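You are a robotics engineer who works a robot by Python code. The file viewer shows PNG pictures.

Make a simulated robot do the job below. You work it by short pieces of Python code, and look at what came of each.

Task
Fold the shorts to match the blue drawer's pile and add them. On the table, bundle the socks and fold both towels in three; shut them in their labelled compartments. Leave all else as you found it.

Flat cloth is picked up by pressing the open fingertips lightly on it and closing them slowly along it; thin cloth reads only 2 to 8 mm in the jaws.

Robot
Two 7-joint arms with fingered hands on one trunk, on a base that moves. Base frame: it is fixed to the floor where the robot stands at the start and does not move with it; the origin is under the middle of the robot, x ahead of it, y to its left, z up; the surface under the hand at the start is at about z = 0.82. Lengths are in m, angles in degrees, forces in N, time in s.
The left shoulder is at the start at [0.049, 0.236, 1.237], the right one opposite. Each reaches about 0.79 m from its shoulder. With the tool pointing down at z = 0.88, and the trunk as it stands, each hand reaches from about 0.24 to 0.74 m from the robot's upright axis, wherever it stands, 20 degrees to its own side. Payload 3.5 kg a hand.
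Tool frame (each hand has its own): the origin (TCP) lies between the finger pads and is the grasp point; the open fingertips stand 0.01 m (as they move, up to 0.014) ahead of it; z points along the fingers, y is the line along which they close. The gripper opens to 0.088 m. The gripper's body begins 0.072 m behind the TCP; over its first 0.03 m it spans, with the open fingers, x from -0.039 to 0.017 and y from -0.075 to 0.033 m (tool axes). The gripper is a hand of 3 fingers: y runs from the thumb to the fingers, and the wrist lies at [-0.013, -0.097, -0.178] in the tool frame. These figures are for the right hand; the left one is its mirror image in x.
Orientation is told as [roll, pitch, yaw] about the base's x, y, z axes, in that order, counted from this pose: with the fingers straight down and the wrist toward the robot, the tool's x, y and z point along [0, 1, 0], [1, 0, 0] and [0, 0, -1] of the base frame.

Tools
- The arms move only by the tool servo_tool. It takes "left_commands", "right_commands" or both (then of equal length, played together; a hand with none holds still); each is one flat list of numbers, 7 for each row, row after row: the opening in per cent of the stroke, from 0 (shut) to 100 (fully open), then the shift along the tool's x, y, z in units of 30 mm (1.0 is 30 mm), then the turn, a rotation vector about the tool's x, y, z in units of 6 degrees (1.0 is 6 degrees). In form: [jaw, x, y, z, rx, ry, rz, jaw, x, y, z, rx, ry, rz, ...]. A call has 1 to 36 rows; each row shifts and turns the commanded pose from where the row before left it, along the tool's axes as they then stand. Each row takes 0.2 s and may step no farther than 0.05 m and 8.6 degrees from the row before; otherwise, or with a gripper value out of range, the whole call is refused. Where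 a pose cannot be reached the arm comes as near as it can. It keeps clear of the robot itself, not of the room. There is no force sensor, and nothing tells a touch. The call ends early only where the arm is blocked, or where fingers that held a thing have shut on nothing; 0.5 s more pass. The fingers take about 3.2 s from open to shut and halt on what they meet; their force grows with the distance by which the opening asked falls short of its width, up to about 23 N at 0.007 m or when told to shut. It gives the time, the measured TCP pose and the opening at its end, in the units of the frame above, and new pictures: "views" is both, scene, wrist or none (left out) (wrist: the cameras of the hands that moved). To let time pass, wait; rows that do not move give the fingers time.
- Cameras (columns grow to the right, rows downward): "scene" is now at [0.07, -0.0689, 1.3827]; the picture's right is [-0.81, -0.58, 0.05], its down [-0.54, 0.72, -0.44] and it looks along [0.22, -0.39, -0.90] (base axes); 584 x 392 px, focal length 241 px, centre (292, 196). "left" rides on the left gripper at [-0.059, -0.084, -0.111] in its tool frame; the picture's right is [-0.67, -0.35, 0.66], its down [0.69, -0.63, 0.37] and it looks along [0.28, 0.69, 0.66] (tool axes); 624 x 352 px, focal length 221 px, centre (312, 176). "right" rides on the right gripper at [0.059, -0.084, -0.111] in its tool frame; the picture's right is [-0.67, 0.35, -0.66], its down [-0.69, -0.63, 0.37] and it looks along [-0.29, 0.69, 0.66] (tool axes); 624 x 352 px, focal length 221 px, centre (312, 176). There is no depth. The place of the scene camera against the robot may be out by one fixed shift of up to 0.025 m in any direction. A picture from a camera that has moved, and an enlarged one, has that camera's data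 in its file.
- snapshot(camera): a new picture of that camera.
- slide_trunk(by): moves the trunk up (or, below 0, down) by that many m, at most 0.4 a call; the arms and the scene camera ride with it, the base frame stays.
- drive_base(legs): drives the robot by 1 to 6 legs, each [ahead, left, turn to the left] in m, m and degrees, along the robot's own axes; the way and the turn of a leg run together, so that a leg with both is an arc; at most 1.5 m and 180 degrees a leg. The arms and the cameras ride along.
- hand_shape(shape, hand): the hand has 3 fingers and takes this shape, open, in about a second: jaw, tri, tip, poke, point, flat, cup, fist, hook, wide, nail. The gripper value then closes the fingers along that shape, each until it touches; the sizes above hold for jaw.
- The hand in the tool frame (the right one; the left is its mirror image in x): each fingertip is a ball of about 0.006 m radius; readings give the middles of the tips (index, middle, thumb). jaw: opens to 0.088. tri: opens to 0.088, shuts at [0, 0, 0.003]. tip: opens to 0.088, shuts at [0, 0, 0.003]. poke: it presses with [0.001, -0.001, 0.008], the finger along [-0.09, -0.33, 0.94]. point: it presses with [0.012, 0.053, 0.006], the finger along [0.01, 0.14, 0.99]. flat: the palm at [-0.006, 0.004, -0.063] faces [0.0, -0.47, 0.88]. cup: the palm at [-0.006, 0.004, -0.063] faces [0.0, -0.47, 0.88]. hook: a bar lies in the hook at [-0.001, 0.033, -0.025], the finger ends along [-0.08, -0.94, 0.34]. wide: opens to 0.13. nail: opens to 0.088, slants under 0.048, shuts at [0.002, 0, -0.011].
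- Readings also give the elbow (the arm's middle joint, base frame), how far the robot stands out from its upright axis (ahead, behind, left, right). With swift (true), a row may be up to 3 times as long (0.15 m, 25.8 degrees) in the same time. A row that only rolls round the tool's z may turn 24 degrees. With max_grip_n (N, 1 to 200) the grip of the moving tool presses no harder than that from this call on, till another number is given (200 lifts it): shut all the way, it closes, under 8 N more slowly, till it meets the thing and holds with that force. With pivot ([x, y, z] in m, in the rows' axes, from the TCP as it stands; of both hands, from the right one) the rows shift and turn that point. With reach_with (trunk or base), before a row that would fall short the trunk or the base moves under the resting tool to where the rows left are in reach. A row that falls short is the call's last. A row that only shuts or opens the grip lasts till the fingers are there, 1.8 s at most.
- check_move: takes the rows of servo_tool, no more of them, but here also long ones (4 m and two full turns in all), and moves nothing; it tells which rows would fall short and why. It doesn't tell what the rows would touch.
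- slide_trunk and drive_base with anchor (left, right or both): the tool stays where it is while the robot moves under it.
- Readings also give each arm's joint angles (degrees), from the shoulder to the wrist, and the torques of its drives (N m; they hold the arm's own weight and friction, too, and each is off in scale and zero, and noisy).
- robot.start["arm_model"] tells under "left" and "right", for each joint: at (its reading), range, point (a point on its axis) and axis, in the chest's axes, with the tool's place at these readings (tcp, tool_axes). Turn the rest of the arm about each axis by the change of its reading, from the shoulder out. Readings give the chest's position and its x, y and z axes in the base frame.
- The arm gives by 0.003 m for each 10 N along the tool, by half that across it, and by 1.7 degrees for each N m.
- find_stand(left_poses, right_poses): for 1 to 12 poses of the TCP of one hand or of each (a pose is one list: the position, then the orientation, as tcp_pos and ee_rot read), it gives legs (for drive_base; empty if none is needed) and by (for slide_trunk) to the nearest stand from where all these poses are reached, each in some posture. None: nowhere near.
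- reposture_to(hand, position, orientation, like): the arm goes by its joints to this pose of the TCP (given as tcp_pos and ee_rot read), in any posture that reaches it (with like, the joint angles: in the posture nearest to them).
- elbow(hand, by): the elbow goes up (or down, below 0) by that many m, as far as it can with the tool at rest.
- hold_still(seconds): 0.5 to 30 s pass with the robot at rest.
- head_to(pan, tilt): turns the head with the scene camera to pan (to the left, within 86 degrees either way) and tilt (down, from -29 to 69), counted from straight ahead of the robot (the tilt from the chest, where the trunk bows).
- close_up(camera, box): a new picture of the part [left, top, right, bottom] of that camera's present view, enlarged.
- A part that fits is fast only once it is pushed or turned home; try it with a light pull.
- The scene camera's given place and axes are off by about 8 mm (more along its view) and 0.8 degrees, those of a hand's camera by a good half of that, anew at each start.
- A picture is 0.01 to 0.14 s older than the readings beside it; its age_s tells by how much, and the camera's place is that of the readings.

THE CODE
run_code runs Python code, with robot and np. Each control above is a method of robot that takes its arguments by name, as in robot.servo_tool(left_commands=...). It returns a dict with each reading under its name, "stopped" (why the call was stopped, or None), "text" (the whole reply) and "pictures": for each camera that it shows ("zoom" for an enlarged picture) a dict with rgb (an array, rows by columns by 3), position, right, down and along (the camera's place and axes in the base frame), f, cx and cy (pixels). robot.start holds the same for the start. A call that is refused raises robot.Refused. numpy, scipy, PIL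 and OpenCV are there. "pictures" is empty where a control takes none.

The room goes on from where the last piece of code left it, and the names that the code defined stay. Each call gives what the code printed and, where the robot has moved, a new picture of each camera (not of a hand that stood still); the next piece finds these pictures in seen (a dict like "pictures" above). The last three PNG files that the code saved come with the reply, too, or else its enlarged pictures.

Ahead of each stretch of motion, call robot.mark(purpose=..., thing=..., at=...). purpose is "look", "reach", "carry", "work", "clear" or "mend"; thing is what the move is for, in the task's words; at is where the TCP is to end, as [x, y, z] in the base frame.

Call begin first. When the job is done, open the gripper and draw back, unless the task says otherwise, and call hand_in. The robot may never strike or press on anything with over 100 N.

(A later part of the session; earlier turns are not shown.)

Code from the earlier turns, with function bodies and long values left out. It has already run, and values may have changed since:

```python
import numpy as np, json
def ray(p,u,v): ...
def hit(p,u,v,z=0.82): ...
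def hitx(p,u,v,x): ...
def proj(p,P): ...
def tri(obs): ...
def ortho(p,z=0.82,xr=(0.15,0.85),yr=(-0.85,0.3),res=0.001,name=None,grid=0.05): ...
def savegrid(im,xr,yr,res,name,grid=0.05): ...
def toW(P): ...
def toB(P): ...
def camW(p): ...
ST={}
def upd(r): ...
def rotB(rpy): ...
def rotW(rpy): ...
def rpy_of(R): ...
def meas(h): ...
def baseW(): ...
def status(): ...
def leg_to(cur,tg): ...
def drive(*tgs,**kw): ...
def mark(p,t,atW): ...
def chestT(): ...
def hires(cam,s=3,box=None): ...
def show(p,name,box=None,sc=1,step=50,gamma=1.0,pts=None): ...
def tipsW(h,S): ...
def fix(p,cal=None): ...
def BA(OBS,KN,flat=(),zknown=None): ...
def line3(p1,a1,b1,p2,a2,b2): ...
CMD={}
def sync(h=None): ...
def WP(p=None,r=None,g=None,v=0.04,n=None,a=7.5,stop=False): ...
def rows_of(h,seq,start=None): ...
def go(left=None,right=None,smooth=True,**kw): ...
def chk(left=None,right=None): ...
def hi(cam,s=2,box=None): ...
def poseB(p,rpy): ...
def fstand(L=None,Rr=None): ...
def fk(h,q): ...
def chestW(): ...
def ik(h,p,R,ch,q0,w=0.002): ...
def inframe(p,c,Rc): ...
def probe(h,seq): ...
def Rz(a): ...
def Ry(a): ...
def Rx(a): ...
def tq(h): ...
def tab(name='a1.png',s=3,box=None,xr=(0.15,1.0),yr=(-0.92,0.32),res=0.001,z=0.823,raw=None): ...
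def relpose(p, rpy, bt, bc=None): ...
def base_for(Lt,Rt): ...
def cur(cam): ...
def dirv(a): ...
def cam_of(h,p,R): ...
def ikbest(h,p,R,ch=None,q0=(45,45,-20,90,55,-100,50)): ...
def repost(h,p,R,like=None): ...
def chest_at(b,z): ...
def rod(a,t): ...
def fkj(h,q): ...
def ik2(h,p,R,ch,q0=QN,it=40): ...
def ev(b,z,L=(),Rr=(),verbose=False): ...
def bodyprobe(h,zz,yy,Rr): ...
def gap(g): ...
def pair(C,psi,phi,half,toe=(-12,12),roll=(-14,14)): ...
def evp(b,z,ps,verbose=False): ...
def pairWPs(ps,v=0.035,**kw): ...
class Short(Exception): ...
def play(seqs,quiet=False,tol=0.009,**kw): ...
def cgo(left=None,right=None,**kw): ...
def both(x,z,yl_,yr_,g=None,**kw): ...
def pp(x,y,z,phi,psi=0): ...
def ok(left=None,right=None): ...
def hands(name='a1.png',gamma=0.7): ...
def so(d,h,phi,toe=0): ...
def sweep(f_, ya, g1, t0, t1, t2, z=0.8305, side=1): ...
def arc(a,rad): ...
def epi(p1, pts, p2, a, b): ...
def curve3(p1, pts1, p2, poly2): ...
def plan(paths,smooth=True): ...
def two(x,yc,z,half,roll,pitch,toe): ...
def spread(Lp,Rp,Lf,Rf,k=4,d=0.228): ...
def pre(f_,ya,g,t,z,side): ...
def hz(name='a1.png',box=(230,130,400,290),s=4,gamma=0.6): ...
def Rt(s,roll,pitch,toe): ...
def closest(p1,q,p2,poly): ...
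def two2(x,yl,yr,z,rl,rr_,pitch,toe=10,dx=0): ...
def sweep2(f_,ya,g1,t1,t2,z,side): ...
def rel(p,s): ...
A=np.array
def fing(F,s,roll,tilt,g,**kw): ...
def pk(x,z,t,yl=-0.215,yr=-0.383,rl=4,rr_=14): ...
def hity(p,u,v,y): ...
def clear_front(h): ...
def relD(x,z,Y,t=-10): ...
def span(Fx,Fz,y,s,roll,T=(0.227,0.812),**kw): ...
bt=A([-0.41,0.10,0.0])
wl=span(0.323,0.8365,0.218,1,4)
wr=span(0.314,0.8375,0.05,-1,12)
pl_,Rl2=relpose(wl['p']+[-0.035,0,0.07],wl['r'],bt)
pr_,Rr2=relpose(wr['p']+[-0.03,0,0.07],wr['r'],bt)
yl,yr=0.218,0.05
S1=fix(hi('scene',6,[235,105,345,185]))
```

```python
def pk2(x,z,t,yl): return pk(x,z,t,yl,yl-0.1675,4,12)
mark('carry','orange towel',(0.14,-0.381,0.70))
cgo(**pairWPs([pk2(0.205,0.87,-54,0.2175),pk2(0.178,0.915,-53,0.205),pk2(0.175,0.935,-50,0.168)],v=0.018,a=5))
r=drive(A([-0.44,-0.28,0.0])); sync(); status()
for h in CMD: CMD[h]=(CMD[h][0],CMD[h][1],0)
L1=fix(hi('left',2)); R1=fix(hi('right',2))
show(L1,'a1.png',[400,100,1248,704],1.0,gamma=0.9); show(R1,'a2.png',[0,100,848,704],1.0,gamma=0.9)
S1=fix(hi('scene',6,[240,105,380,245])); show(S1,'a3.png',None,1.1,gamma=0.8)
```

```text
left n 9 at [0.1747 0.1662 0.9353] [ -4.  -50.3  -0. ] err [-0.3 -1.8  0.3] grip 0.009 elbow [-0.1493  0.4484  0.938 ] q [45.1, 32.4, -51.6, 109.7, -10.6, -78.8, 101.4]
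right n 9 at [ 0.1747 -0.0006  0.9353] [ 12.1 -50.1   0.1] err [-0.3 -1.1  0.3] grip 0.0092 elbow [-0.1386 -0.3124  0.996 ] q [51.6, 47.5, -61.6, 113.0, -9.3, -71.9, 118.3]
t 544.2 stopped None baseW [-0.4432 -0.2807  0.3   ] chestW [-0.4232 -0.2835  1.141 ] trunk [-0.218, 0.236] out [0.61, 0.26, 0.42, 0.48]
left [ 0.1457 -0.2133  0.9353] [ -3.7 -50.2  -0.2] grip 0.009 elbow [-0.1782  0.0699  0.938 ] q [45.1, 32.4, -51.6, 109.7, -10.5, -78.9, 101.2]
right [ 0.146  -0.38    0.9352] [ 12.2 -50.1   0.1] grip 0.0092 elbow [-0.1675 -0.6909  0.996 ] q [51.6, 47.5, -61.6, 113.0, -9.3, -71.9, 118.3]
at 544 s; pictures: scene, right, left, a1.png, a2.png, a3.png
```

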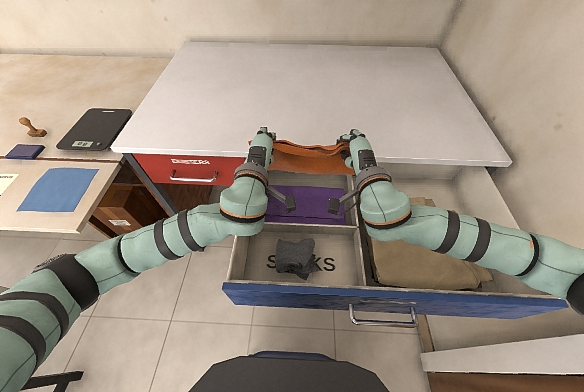

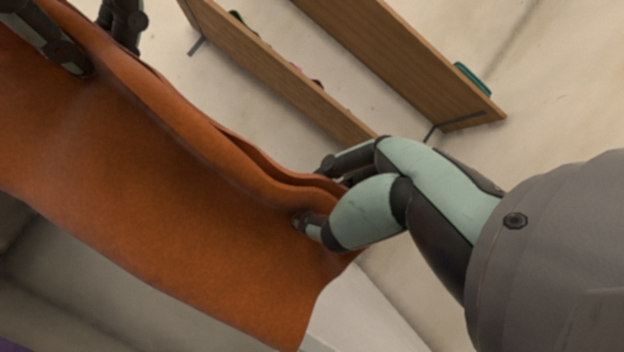

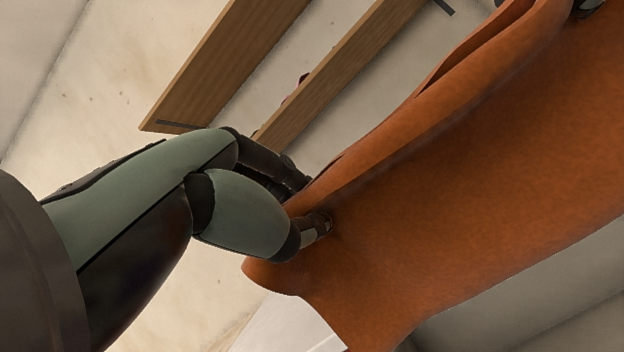

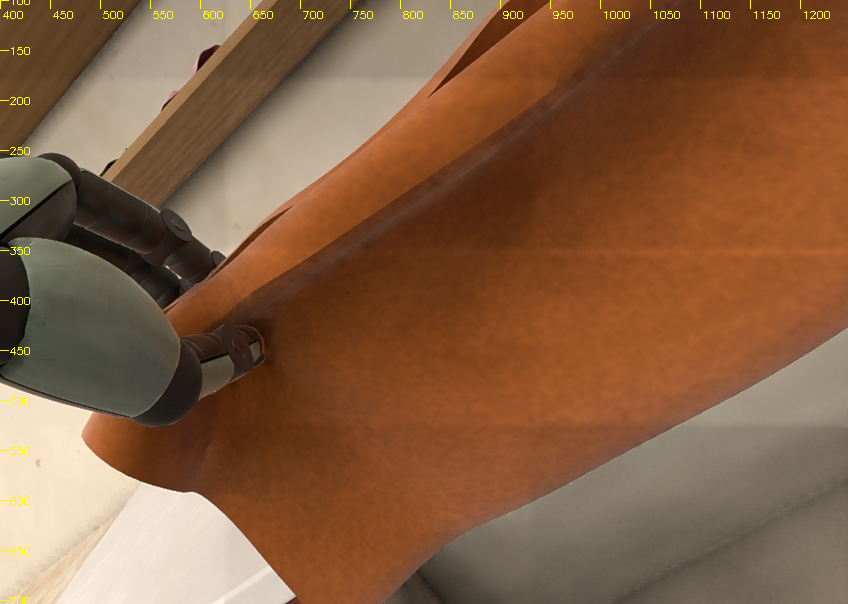

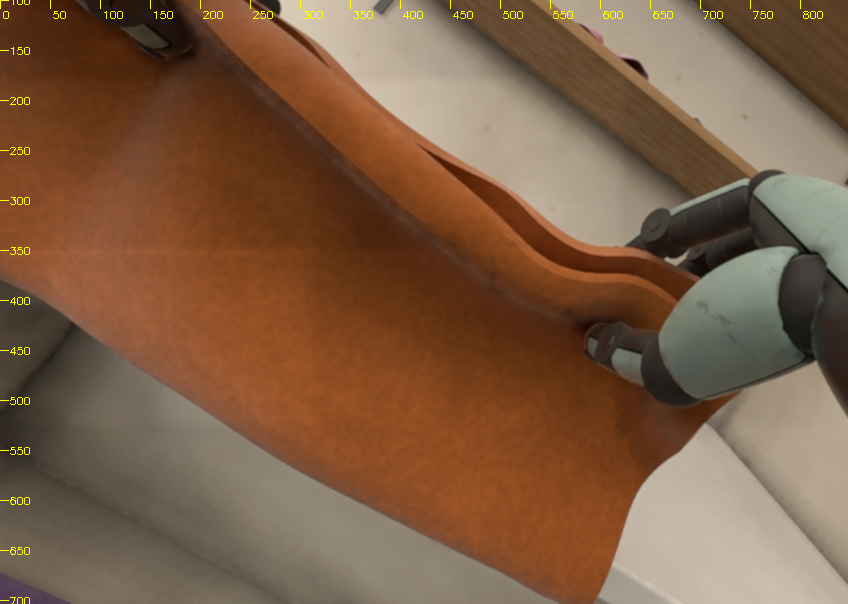

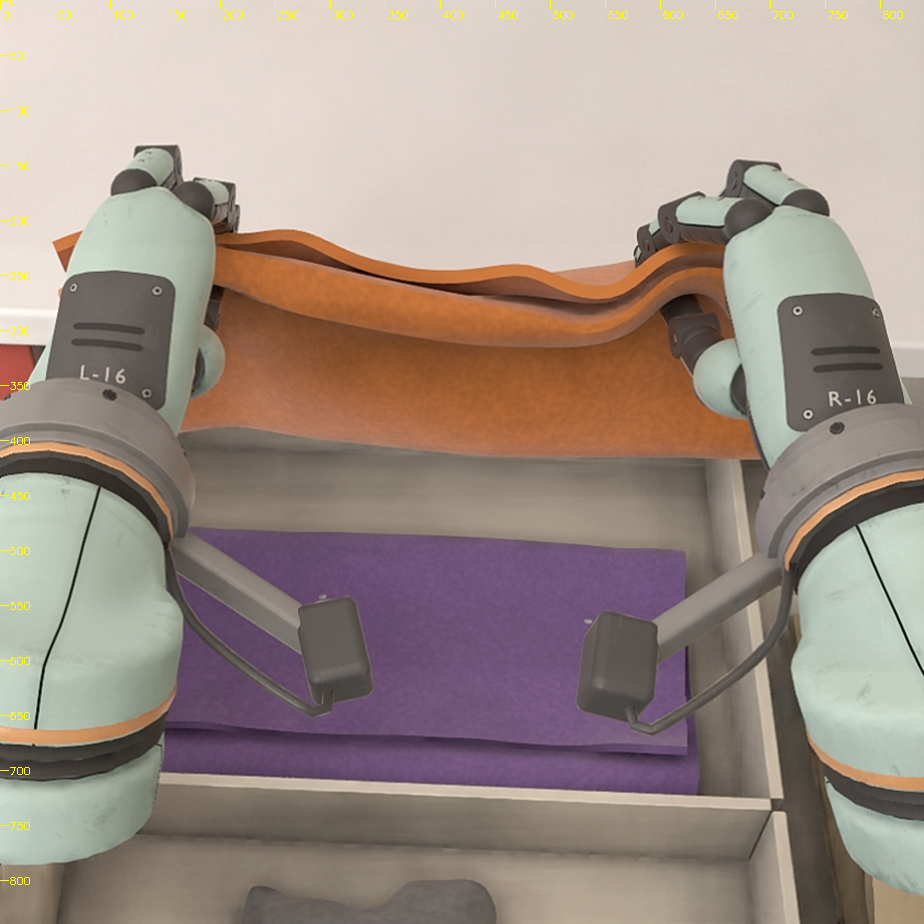

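```python
E=epi(S1,[(300,400),(450,413)],L1,(900,605),(1248,425)); print(np.round(E,3))
dx=E[0][0]-0.1457; dz=0.9353-E[0][2]; print(dx,dz)
xt=0.232-dx+0.008; zt=0.678+dz
print(xt,zt)
ps=[pk2(0.165,0.86,-50,-0.213),pk2(xt-0.012,zt+0.022,-46,-0.213),pk2(xt,zt+0.002,-44,-0.213)]
cgo(**pairWPs(ps[:1],v=0.025,a=4),quiet=True); cgo(**pairWPs(ps[1:],v=0.014,a=4))
print(clear_front('left'),clear_front('right'))
hands('a3.png',0.8)
```

```text
[[ 0.15  -0.257  0.845]
 [ 0.151 -0.322  0.84 ]]
0.00455132428418753 0.09050129509947635
0.2354486757158125 0.7685012950994764
left n 9 at [ 0.2252 -0.2132  0.7753] [ -4.2 -45.    0.3] err [-10.3  -0.2   4.8] grip 0.0084 elbow [-0.1565 -0.0008  0.934 ] q [51.1, 19.9, -60.8, 62.2, -32.7, -53.0, 123.3]
right n 9 at [ 0.2244 -0.3785  0.776 ] [ 12.  -44.9  -0.2] err [-11.    2.    5.5] grip 0.0057 elbow [-0.1488 -0.6048  0.955 ] q [53.4, 29.2, -69.2, 66.0, -35.5, -47.7, 137.9]
TROUBLE None []
Traceback (most recent call last):
  File "code180", line 6, in <module>
    cgo(**pairWPs(ps[:1],v=0.025,a=4),quiet=True); cgo(**pairWPs(ps[1:],v=0.014,a=4))
                                                   ~~~^^^^^^^^^^^^^^^^^^^^^^^^^^^^^^^
  File "code57", line 25, in cgo
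    return go(left=left,right=right,**kw)
  File "code9", line 64, in go
    return play(plan(paths,smooth),**kw)
  File "code57", line 17, in play
    raise Short()
Short
at 548 s; pictures: scene, right, left
```

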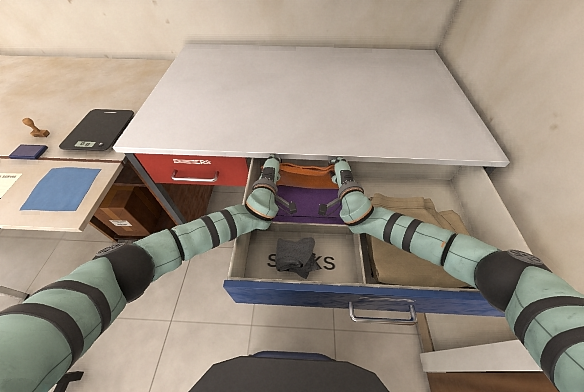

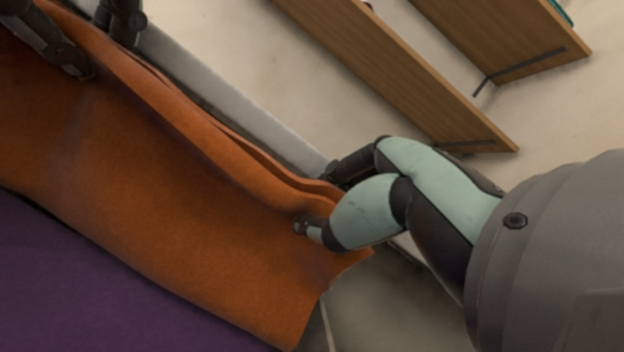

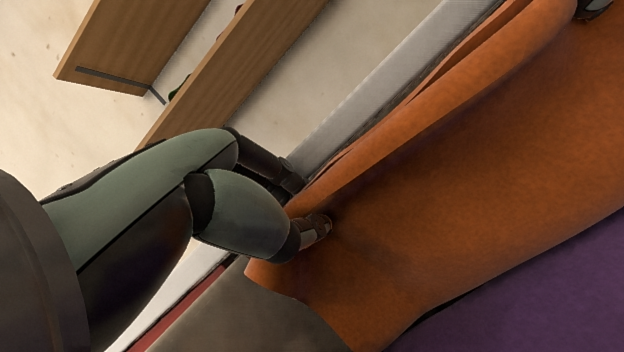

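```python
CMD['left']=(ps[-1][0][0],ps[-1][0][1],0); CMD['right']=(ps[-1][1][0],ps[-1][1][1],0)
mark('carry','orange towel',(0.145,-0.381,0.70))
go(**pairWPs([pk2(0.212,0.767,-43,-0.213)],v=0.012,a=4))
print(clear_front('left'),clear_front('right'))
S1=fix(hi('scene',6,[240,140,380,245])); show(S1,'a1.png',None,1.4,gamma=0.8)
hands('a3.png',0.8)
```

```text
left n 2 at [ 0.2116 -0.2121  0.7671] [ -4.3 -43.    0. ] err [-0.4  0.9  0.1] grip 0.0076 elbow [-0.1668  0.0139  0.926 ] q [48.2, 22.0, -59.9, 69.0, -29.1, -55.2, 119.2]
right n 2 at [ 0.212  -0.3797  0.768 ] [ 12.  -43.   -0.2] err [-0.   0.8  1. ] grip 0.0044 elbow [-0.1543 -0.6187  0.954 ] q [52.0, 31.8, -70.0, 72.2, -30.9, -50.6, 135.3]
[0.1, 0.062] [0.108, 0.295]
at 550 s; pictures: scene, right, left, a1.png, a3.png
```

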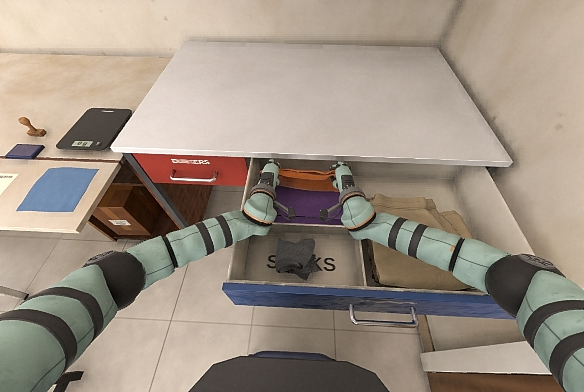

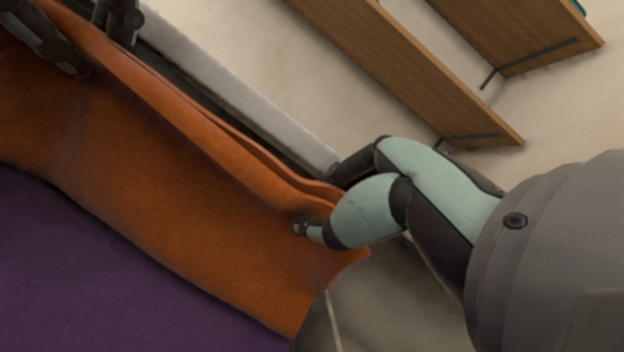

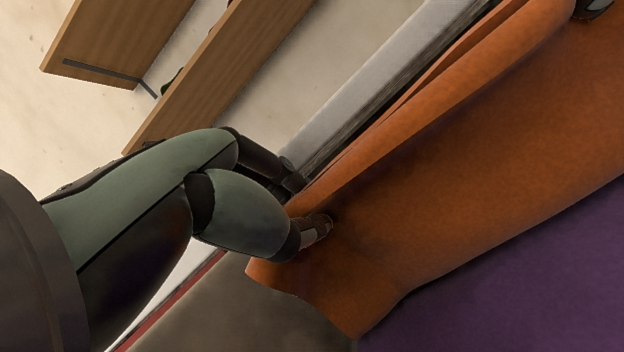

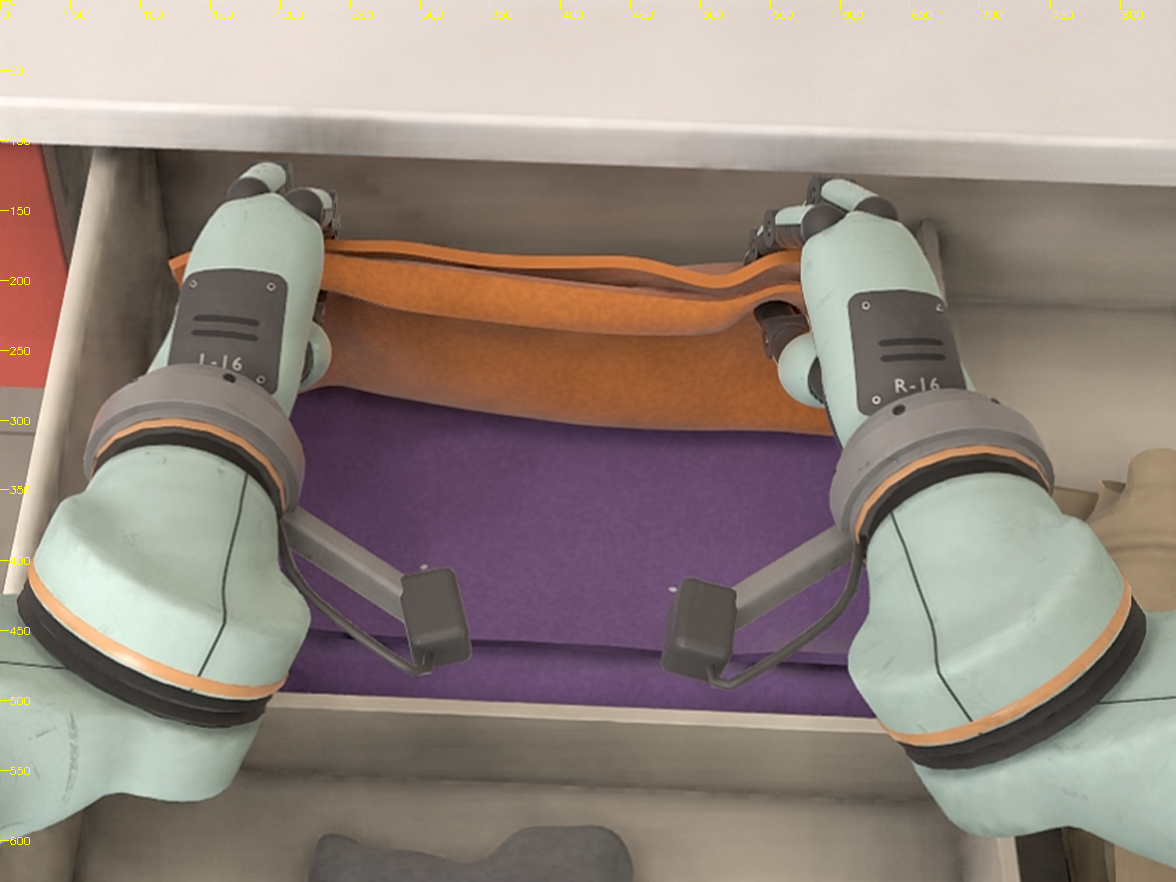

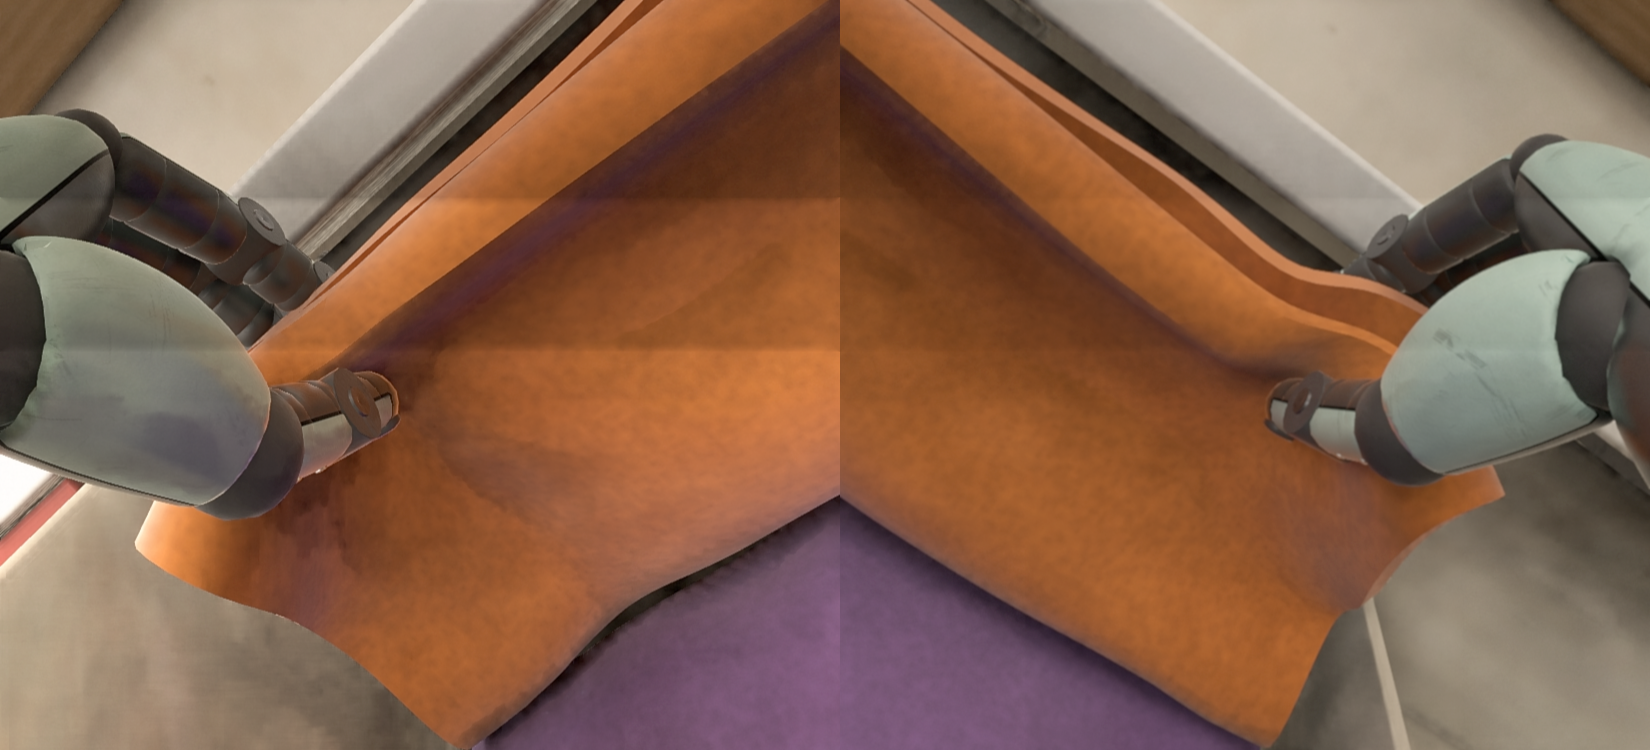

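```python
cgo(**pairWPs([pk2(0.19,0.756,-36,-0.213),pk2(0.160,0.731,-24,-0.213),pk2(0.140,0.703,-13,-0.213)],v=0.012,a=4))
print(clear_front('left'),clear_front('right'))
S1=fix(hi('scene',6,[240,145,380,245])); show(S1,'a1.png',None,1.4,gamma=0.8)
print('far fold',[np.round(hit(S1,*q,0.685),3) for q in [(300,230),(500,238)]])
hands('a3.png',0.8)
```

```text
left n 10 at [ 0.1398 -0.2128  0.7033] [ -4.1 -13.1  -0.1] err [-0.2  0.2  0.3] grip 0.0065 elbow [-0.1677  0.0323  0.931 ] q [47.9, 25.6, -60.8, 78.3, 15.5, -63.2, 95.5]
right n 10 at [ 0.1397 -0.3795  0.7045] [ 12.  -12.9  -0.1] err [-0.3  1.   1.5] grip 0.0042 elbow [-0.1433 -0.6396  0.98  ] q [56.4, 37.3, -77.6, 82.0, 15.6, -50.8, 112.9]
[0.108, 0.081] [0.123, 0.299]
far fold [array([ 0.24 , -0.252,  0.685]), array([ 0.239, -0.363,  0.685])]
at 552 s; pictures: scene, right, left, a1.png, a3.png
```

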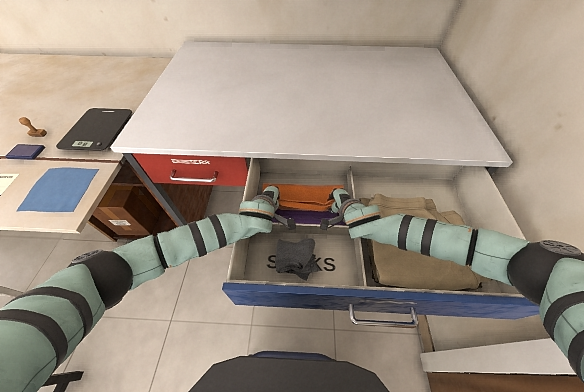

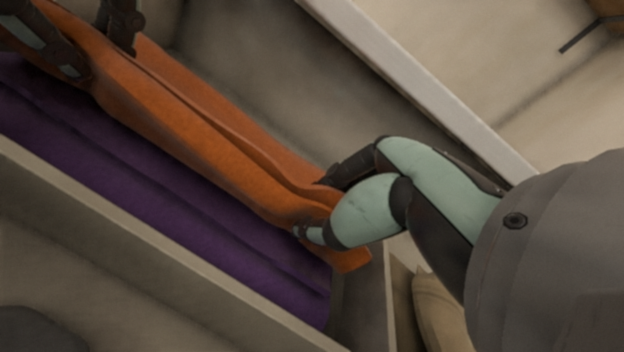

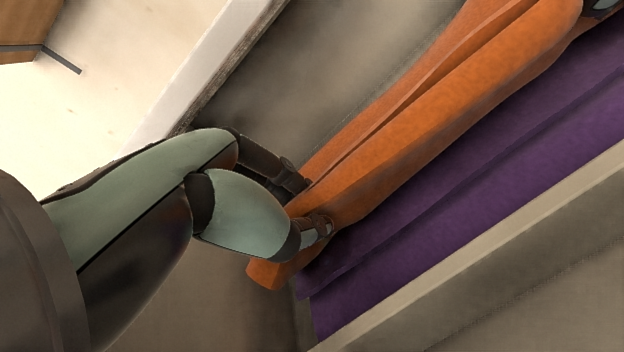

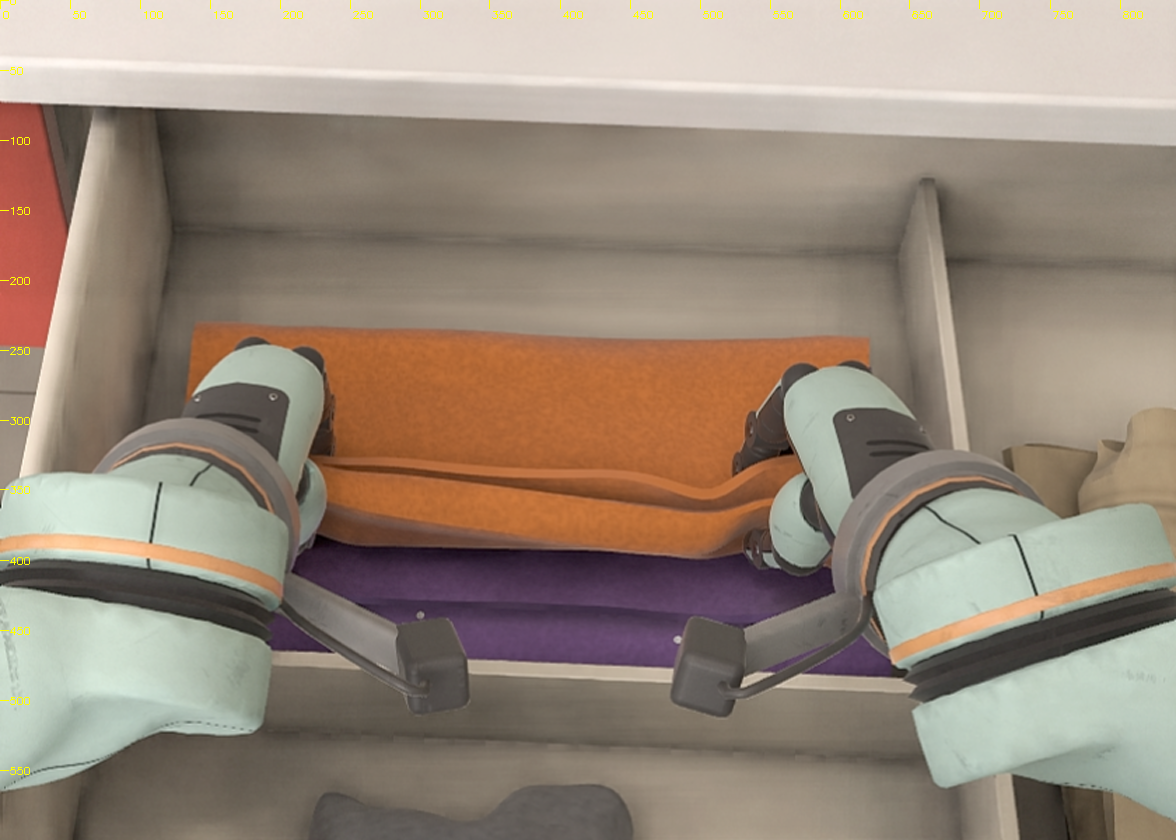

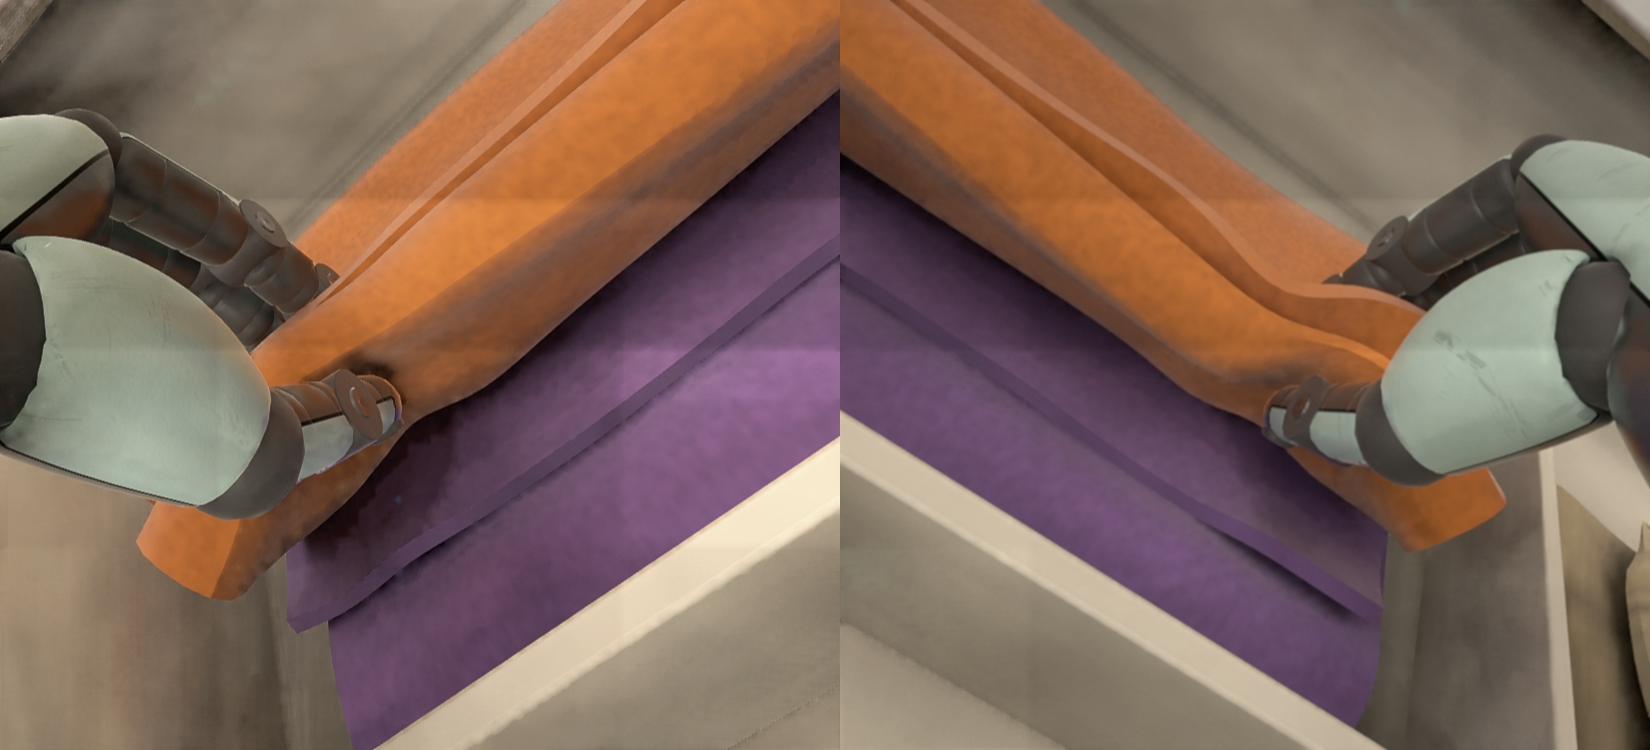

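```python
mark('clear','orange towel',(0.105,-0.385,0.82))
w=relD(0.140,0.703,(-0.213,-0.3805),-13)
w['left'].append(WP((0.10,-0.10,0.93),(-8,-25,-5),70,v=0.04)); w['right'].append(WP((0.03,-0.52,0.885),(3,-52,0),20,v=0.04))
cgo(**w)
S1=fix(hi('scene',4,[215,140,520,300])); show(S1,'a1.png',None,1.1,gamma=0.85)
S2=fix(hi('scene',6,[245,160,370,285])); show(S2,'a2.png',None,1.3,gamma=0.8)
ortho(S1,0.69,(-0.15,0.35),(-0.8,-0.1),0.0006,'a3.png');
```

```text
left n 19 at [ 0.0994 -0.0992  0.9294] [ -7.9 -25.   -5. ] err [-0.6  0.8 -0.6] grip 0.0619 elbow [-0.2172  0.1919  1.031 ] q [43.3, 62.3, -42.7, 124.3, 34.9, -68.8, 90.6]
right n 19 at [ 0.0294 -0.5185  0.886 ] [  2.8 -51.9   0.5] err [-0.6  1.5  1. ] grip 0.0206 elbow [-0.2708 -0.786   1.035 ] q [33.4, 71.0, -69.3, 130.4, -25.6, -83.9, 136.4]
at 557 s; pictures: scene, right, left, a1.png, a2.png, a3.png
```

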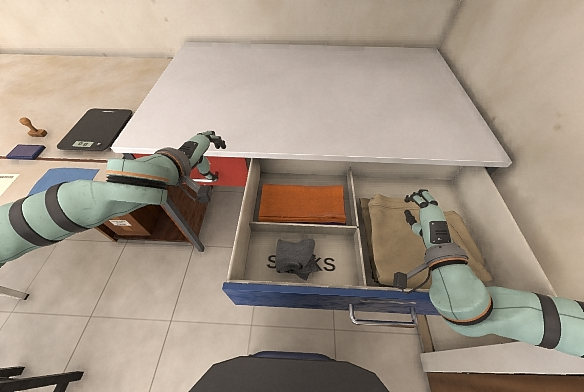

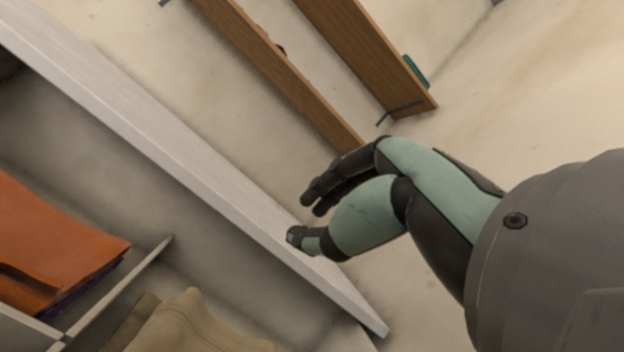

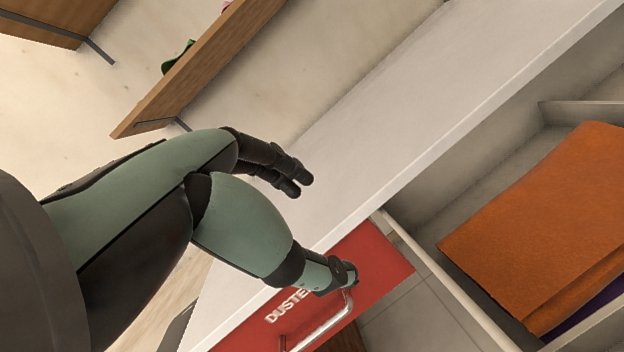

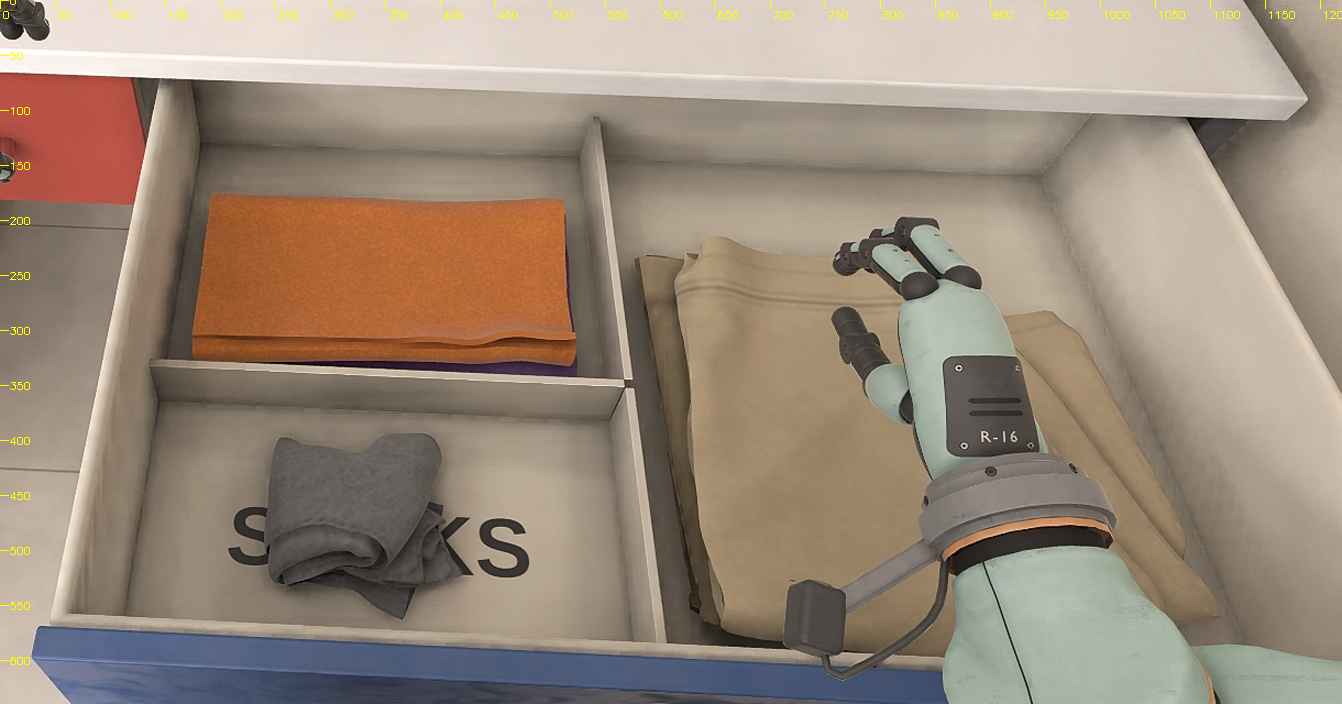

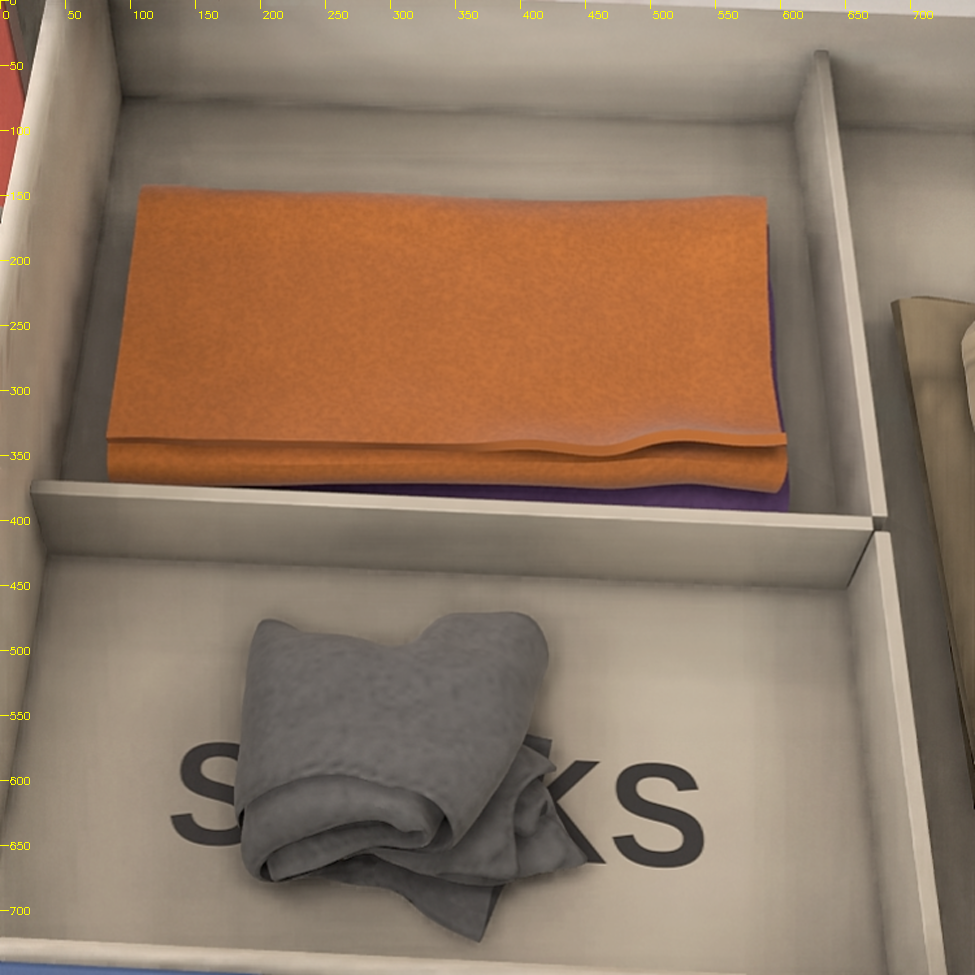

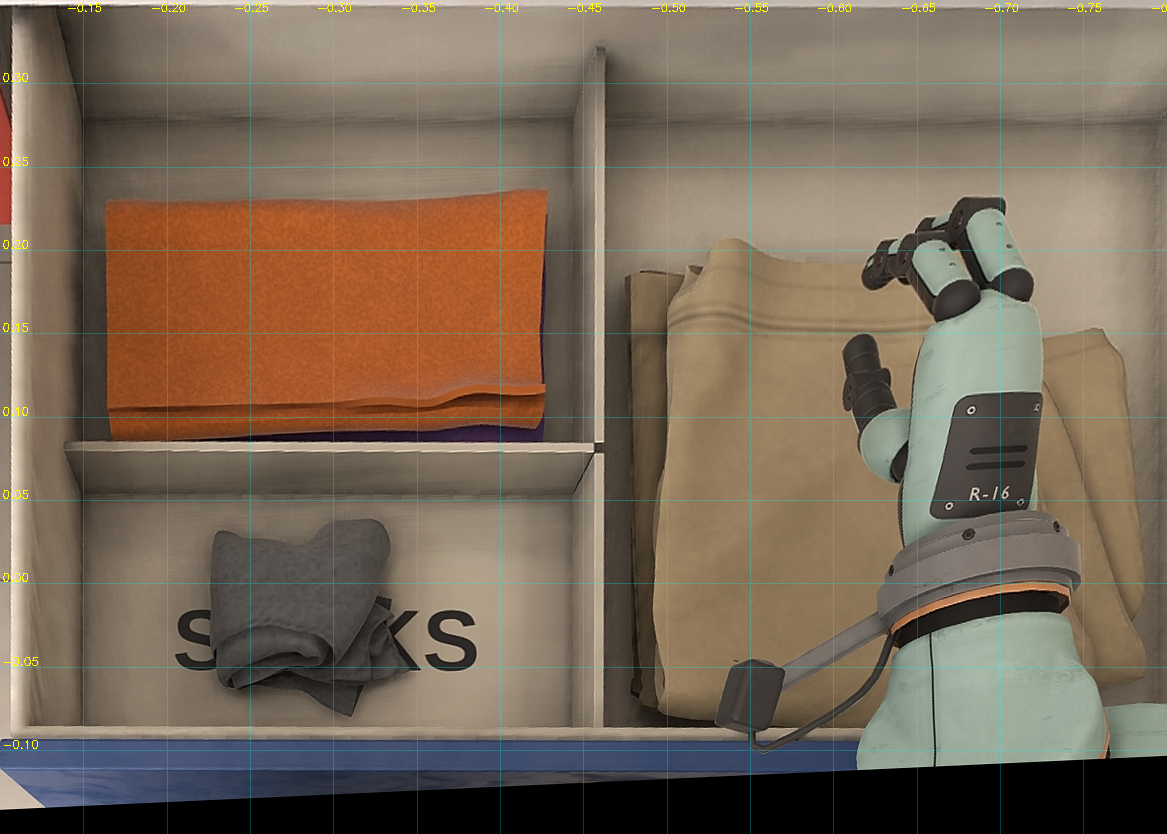

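```python
mark('reach','blue drawer',(-0.15,-0.51,0.757))
upd(robot.elbow(hand='right',by=-0.125)); print(toW(ST['right_elbow']),ST['right_joint angles'],clear_front('right'))
cgo(right=[WP((-0.07,-0.505,0.872),(0,-62,0),5,v=0.035),WP((-0.172,-0.505,0.825),(0,-64,0),0,v=0.03),WP((-0.172,-0.505,0.765),(0,-52,0),0,v=0.025),WP((-0.15,-0.505,0.757),(0,-48,0),0,v=0.015)])
print(np.round(tipsW('right',ST),3))
```

```text
[-0.3942 -0.7226  0.909 ] [-0.2, 43.8, -24.3, 129.0, -33.2, -46.8, 91.7] [0.138, 0.428]
right n 12 at [-0.1512 -0.5038  0.7585] [  0.2 -48.2  -0.2] err [-1.2  1.2  1.5] grip 0.0 elbow [-0.5494 -0.6795  0.933 ] q [-29.2, 36.5, -35.7, 121.6, -88.9, -48.6, 128.5]
[[-0.148 -0.498  0.759]
 [-0.147 -0.514  0.758]
 [-0.152 -0.505  0.756]]
at 561 s; pictures: scene, right
```

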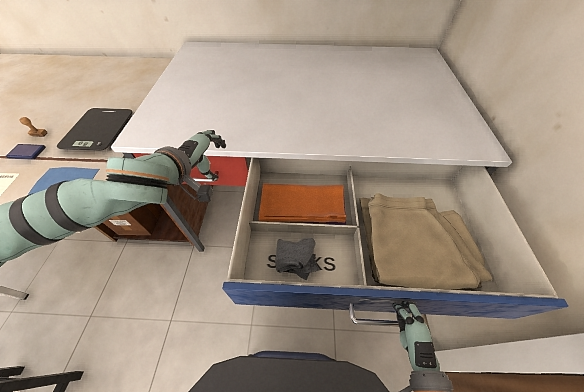

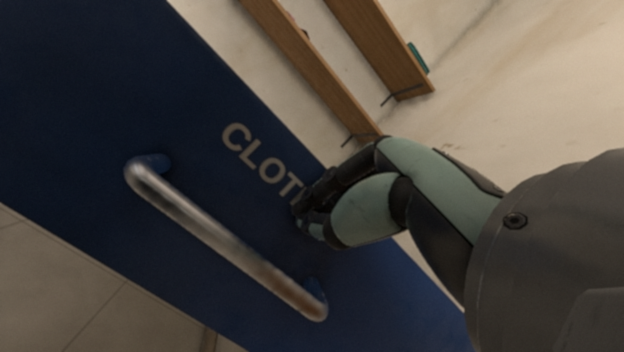

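```python
SF=fix(hi('scene',4,[215,140,570,310])); show(SF,'a1.png',None,1.0,gamma=0.85)
mark('work','blue drawer',(0.241,-0.505,0.749))
cgo(right=[WP((-0.125,-0.505,0.752),(0,-50,0),0,v=0.009),WP((-0.09,-0.505,0.75),(0,-51,0),0,v=0.016),WP((0.18,-0.505,0.749),(0,-51,0),0,v=0.024),WP((0.225,-0.505,0.749),(0,-51,0),0,v=0.012),WP((0.2425,-0.505,0.749),(0,-51,0),0,v=0.006)],tol=0.02)
print(np.round(tipsW('right',ST),4))
S1=fix(hi('scene',4,[170,130,520,215])); show(S1,'a2.png',None,1.0,gamma=0.85)
```

```text
right n 25 at [ 0.2384 -0.5043  0.7522] [ -0.1 -51.2  -0.2] err [-4.1  0.7  3.2] grip 0.0032 elbow [-0.2169 -0.5987  0.892 ] q [34.8, 21.7, -29.1, 58.4, -81.8, -29.6, 132.6]
[[ 0.2405 -0.498   0.7517]
 [ 0.2382 -0.5133  0.7505]
 [ 0.2342 -0.5048  0.7464]]
at 566 s; pictures: scene, right, a1.png, a2.png
```

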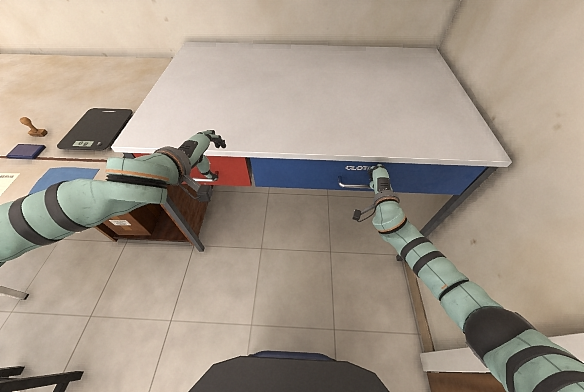

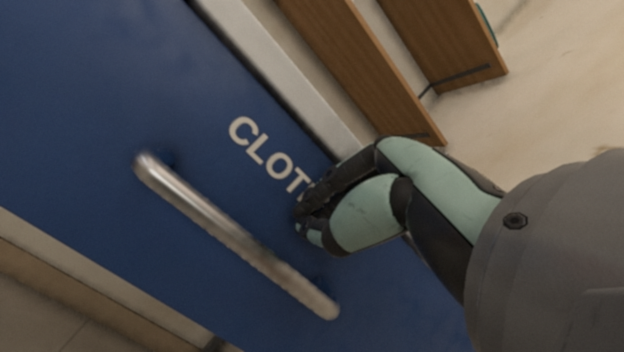

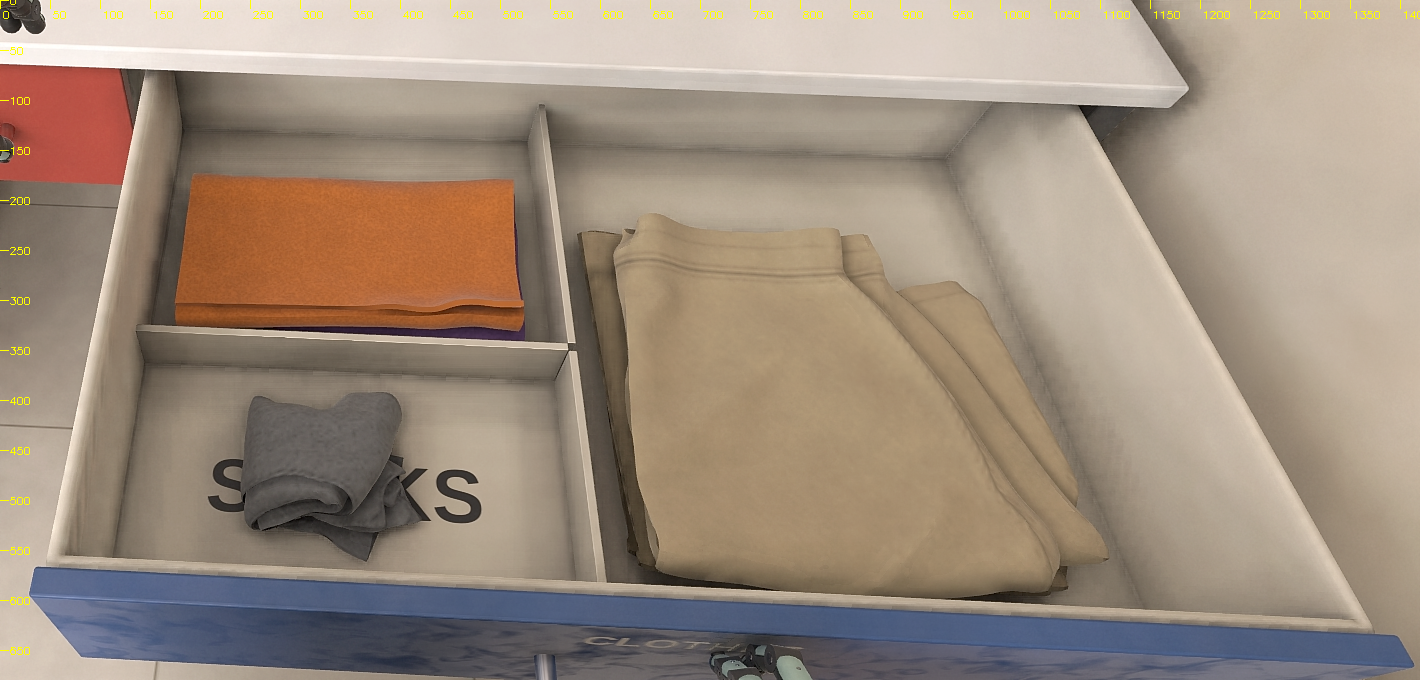

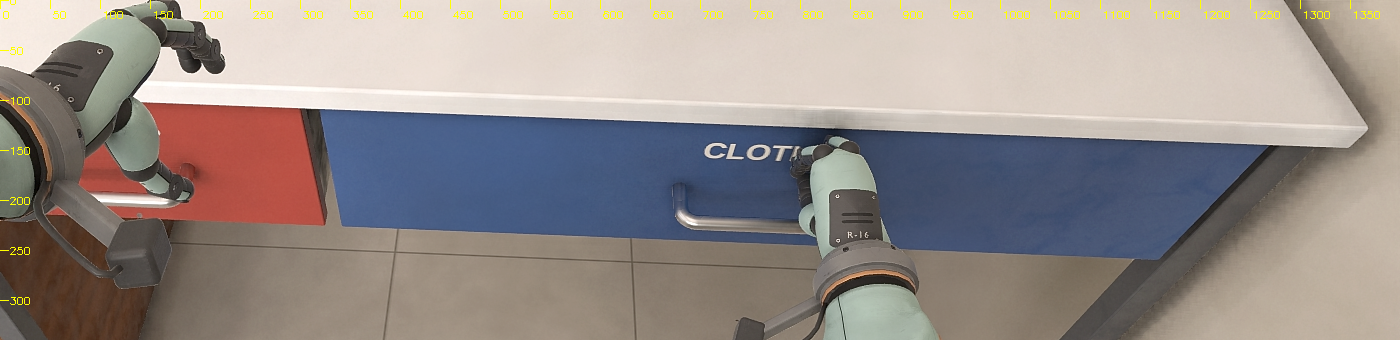

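```python
mark('clear','blue drawer',(0.07,-0.49,0.87))
cgo(right=[WP((0.19,-0.505,0.775),(0,-48,0),10,v=0.02),WP((0.07,-0.49,0.87),(4,-35,0),80,v=0.03,n=10)],left=[None,WP((0.06,-0.07,0.91),(-6,-30,-3),80)])
S1=fix(hi('scene',2)); 
pts=[proj(S1,[0.2125,y,0.717]) for y in (-0.44,-0.525)]
show(S1,'a1.png',None,1.1,gamma=0.9)
S2=fix(hi('scene',6,[235,150,400,200])); show(S2,'a2.png',None,1.3,gamma=0.9,pts=[proj(S2,[0.2125,y,0.717]) for y in (-0.44,-0.48,-0.52)])
R1=fix(hi('right',2)); show(R1,'a3.png',None,1,gamma=0.8,pts=[proj(R1,[0.2125,y,0.717]) for y in (-0.44,-0.48,-0.52)])
status()
```

```text
left n 13 at [ 0.0597 -0.0687  0.9095] [ -6.4 -29.7  -2.9] err [-0.3  1.3 -0.5] grip 0.0703 elbow [-0.267   0.2144  1.021 ] q [30.9, 66.4, -40.3, 131.9, 19.9, -68.1, 97.4]
right n 13 at [ 0.0689 -0.4891  0.8712] [  4.2 -35.    0.1] err [-1.1  0.9  1.2] grip 0.071 elbow [-0.3164 -0.7114  0.908 ] q [15.1, 42.5, -26.6, 125.8, 4.7, -64.1, 76.7]
t 569.5 stopped None baseW [-0.4432 -0.2807  0.3   ] chestW [-0.4241 -0.2819  1.1406] trunk [-0.218, 0.236] out [0.56, 0.26, 0.57, 0.5]
left [ 0.0597 -0.0687  0.9095] [ -6.4 -29.7  -2.9] grip 0.0703 elbow [-0.267   0.2144  1.021 ] q [30.9, 66.4, -40.3, 131.9, 19.9, -68.1, 97.4]
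right [ 0.0689 -0.4891  0.8712] [  4.2 -35.    0.1] grip 0.071 elbow [-0.3164 -0.7114  0.908 ] q [15.1, 42.5, -26.6, 125.8, 4.7, -64.1, 76.7]
at 569 s; pictures: scene, right, left, a1.png, a2.png, a3.png
```

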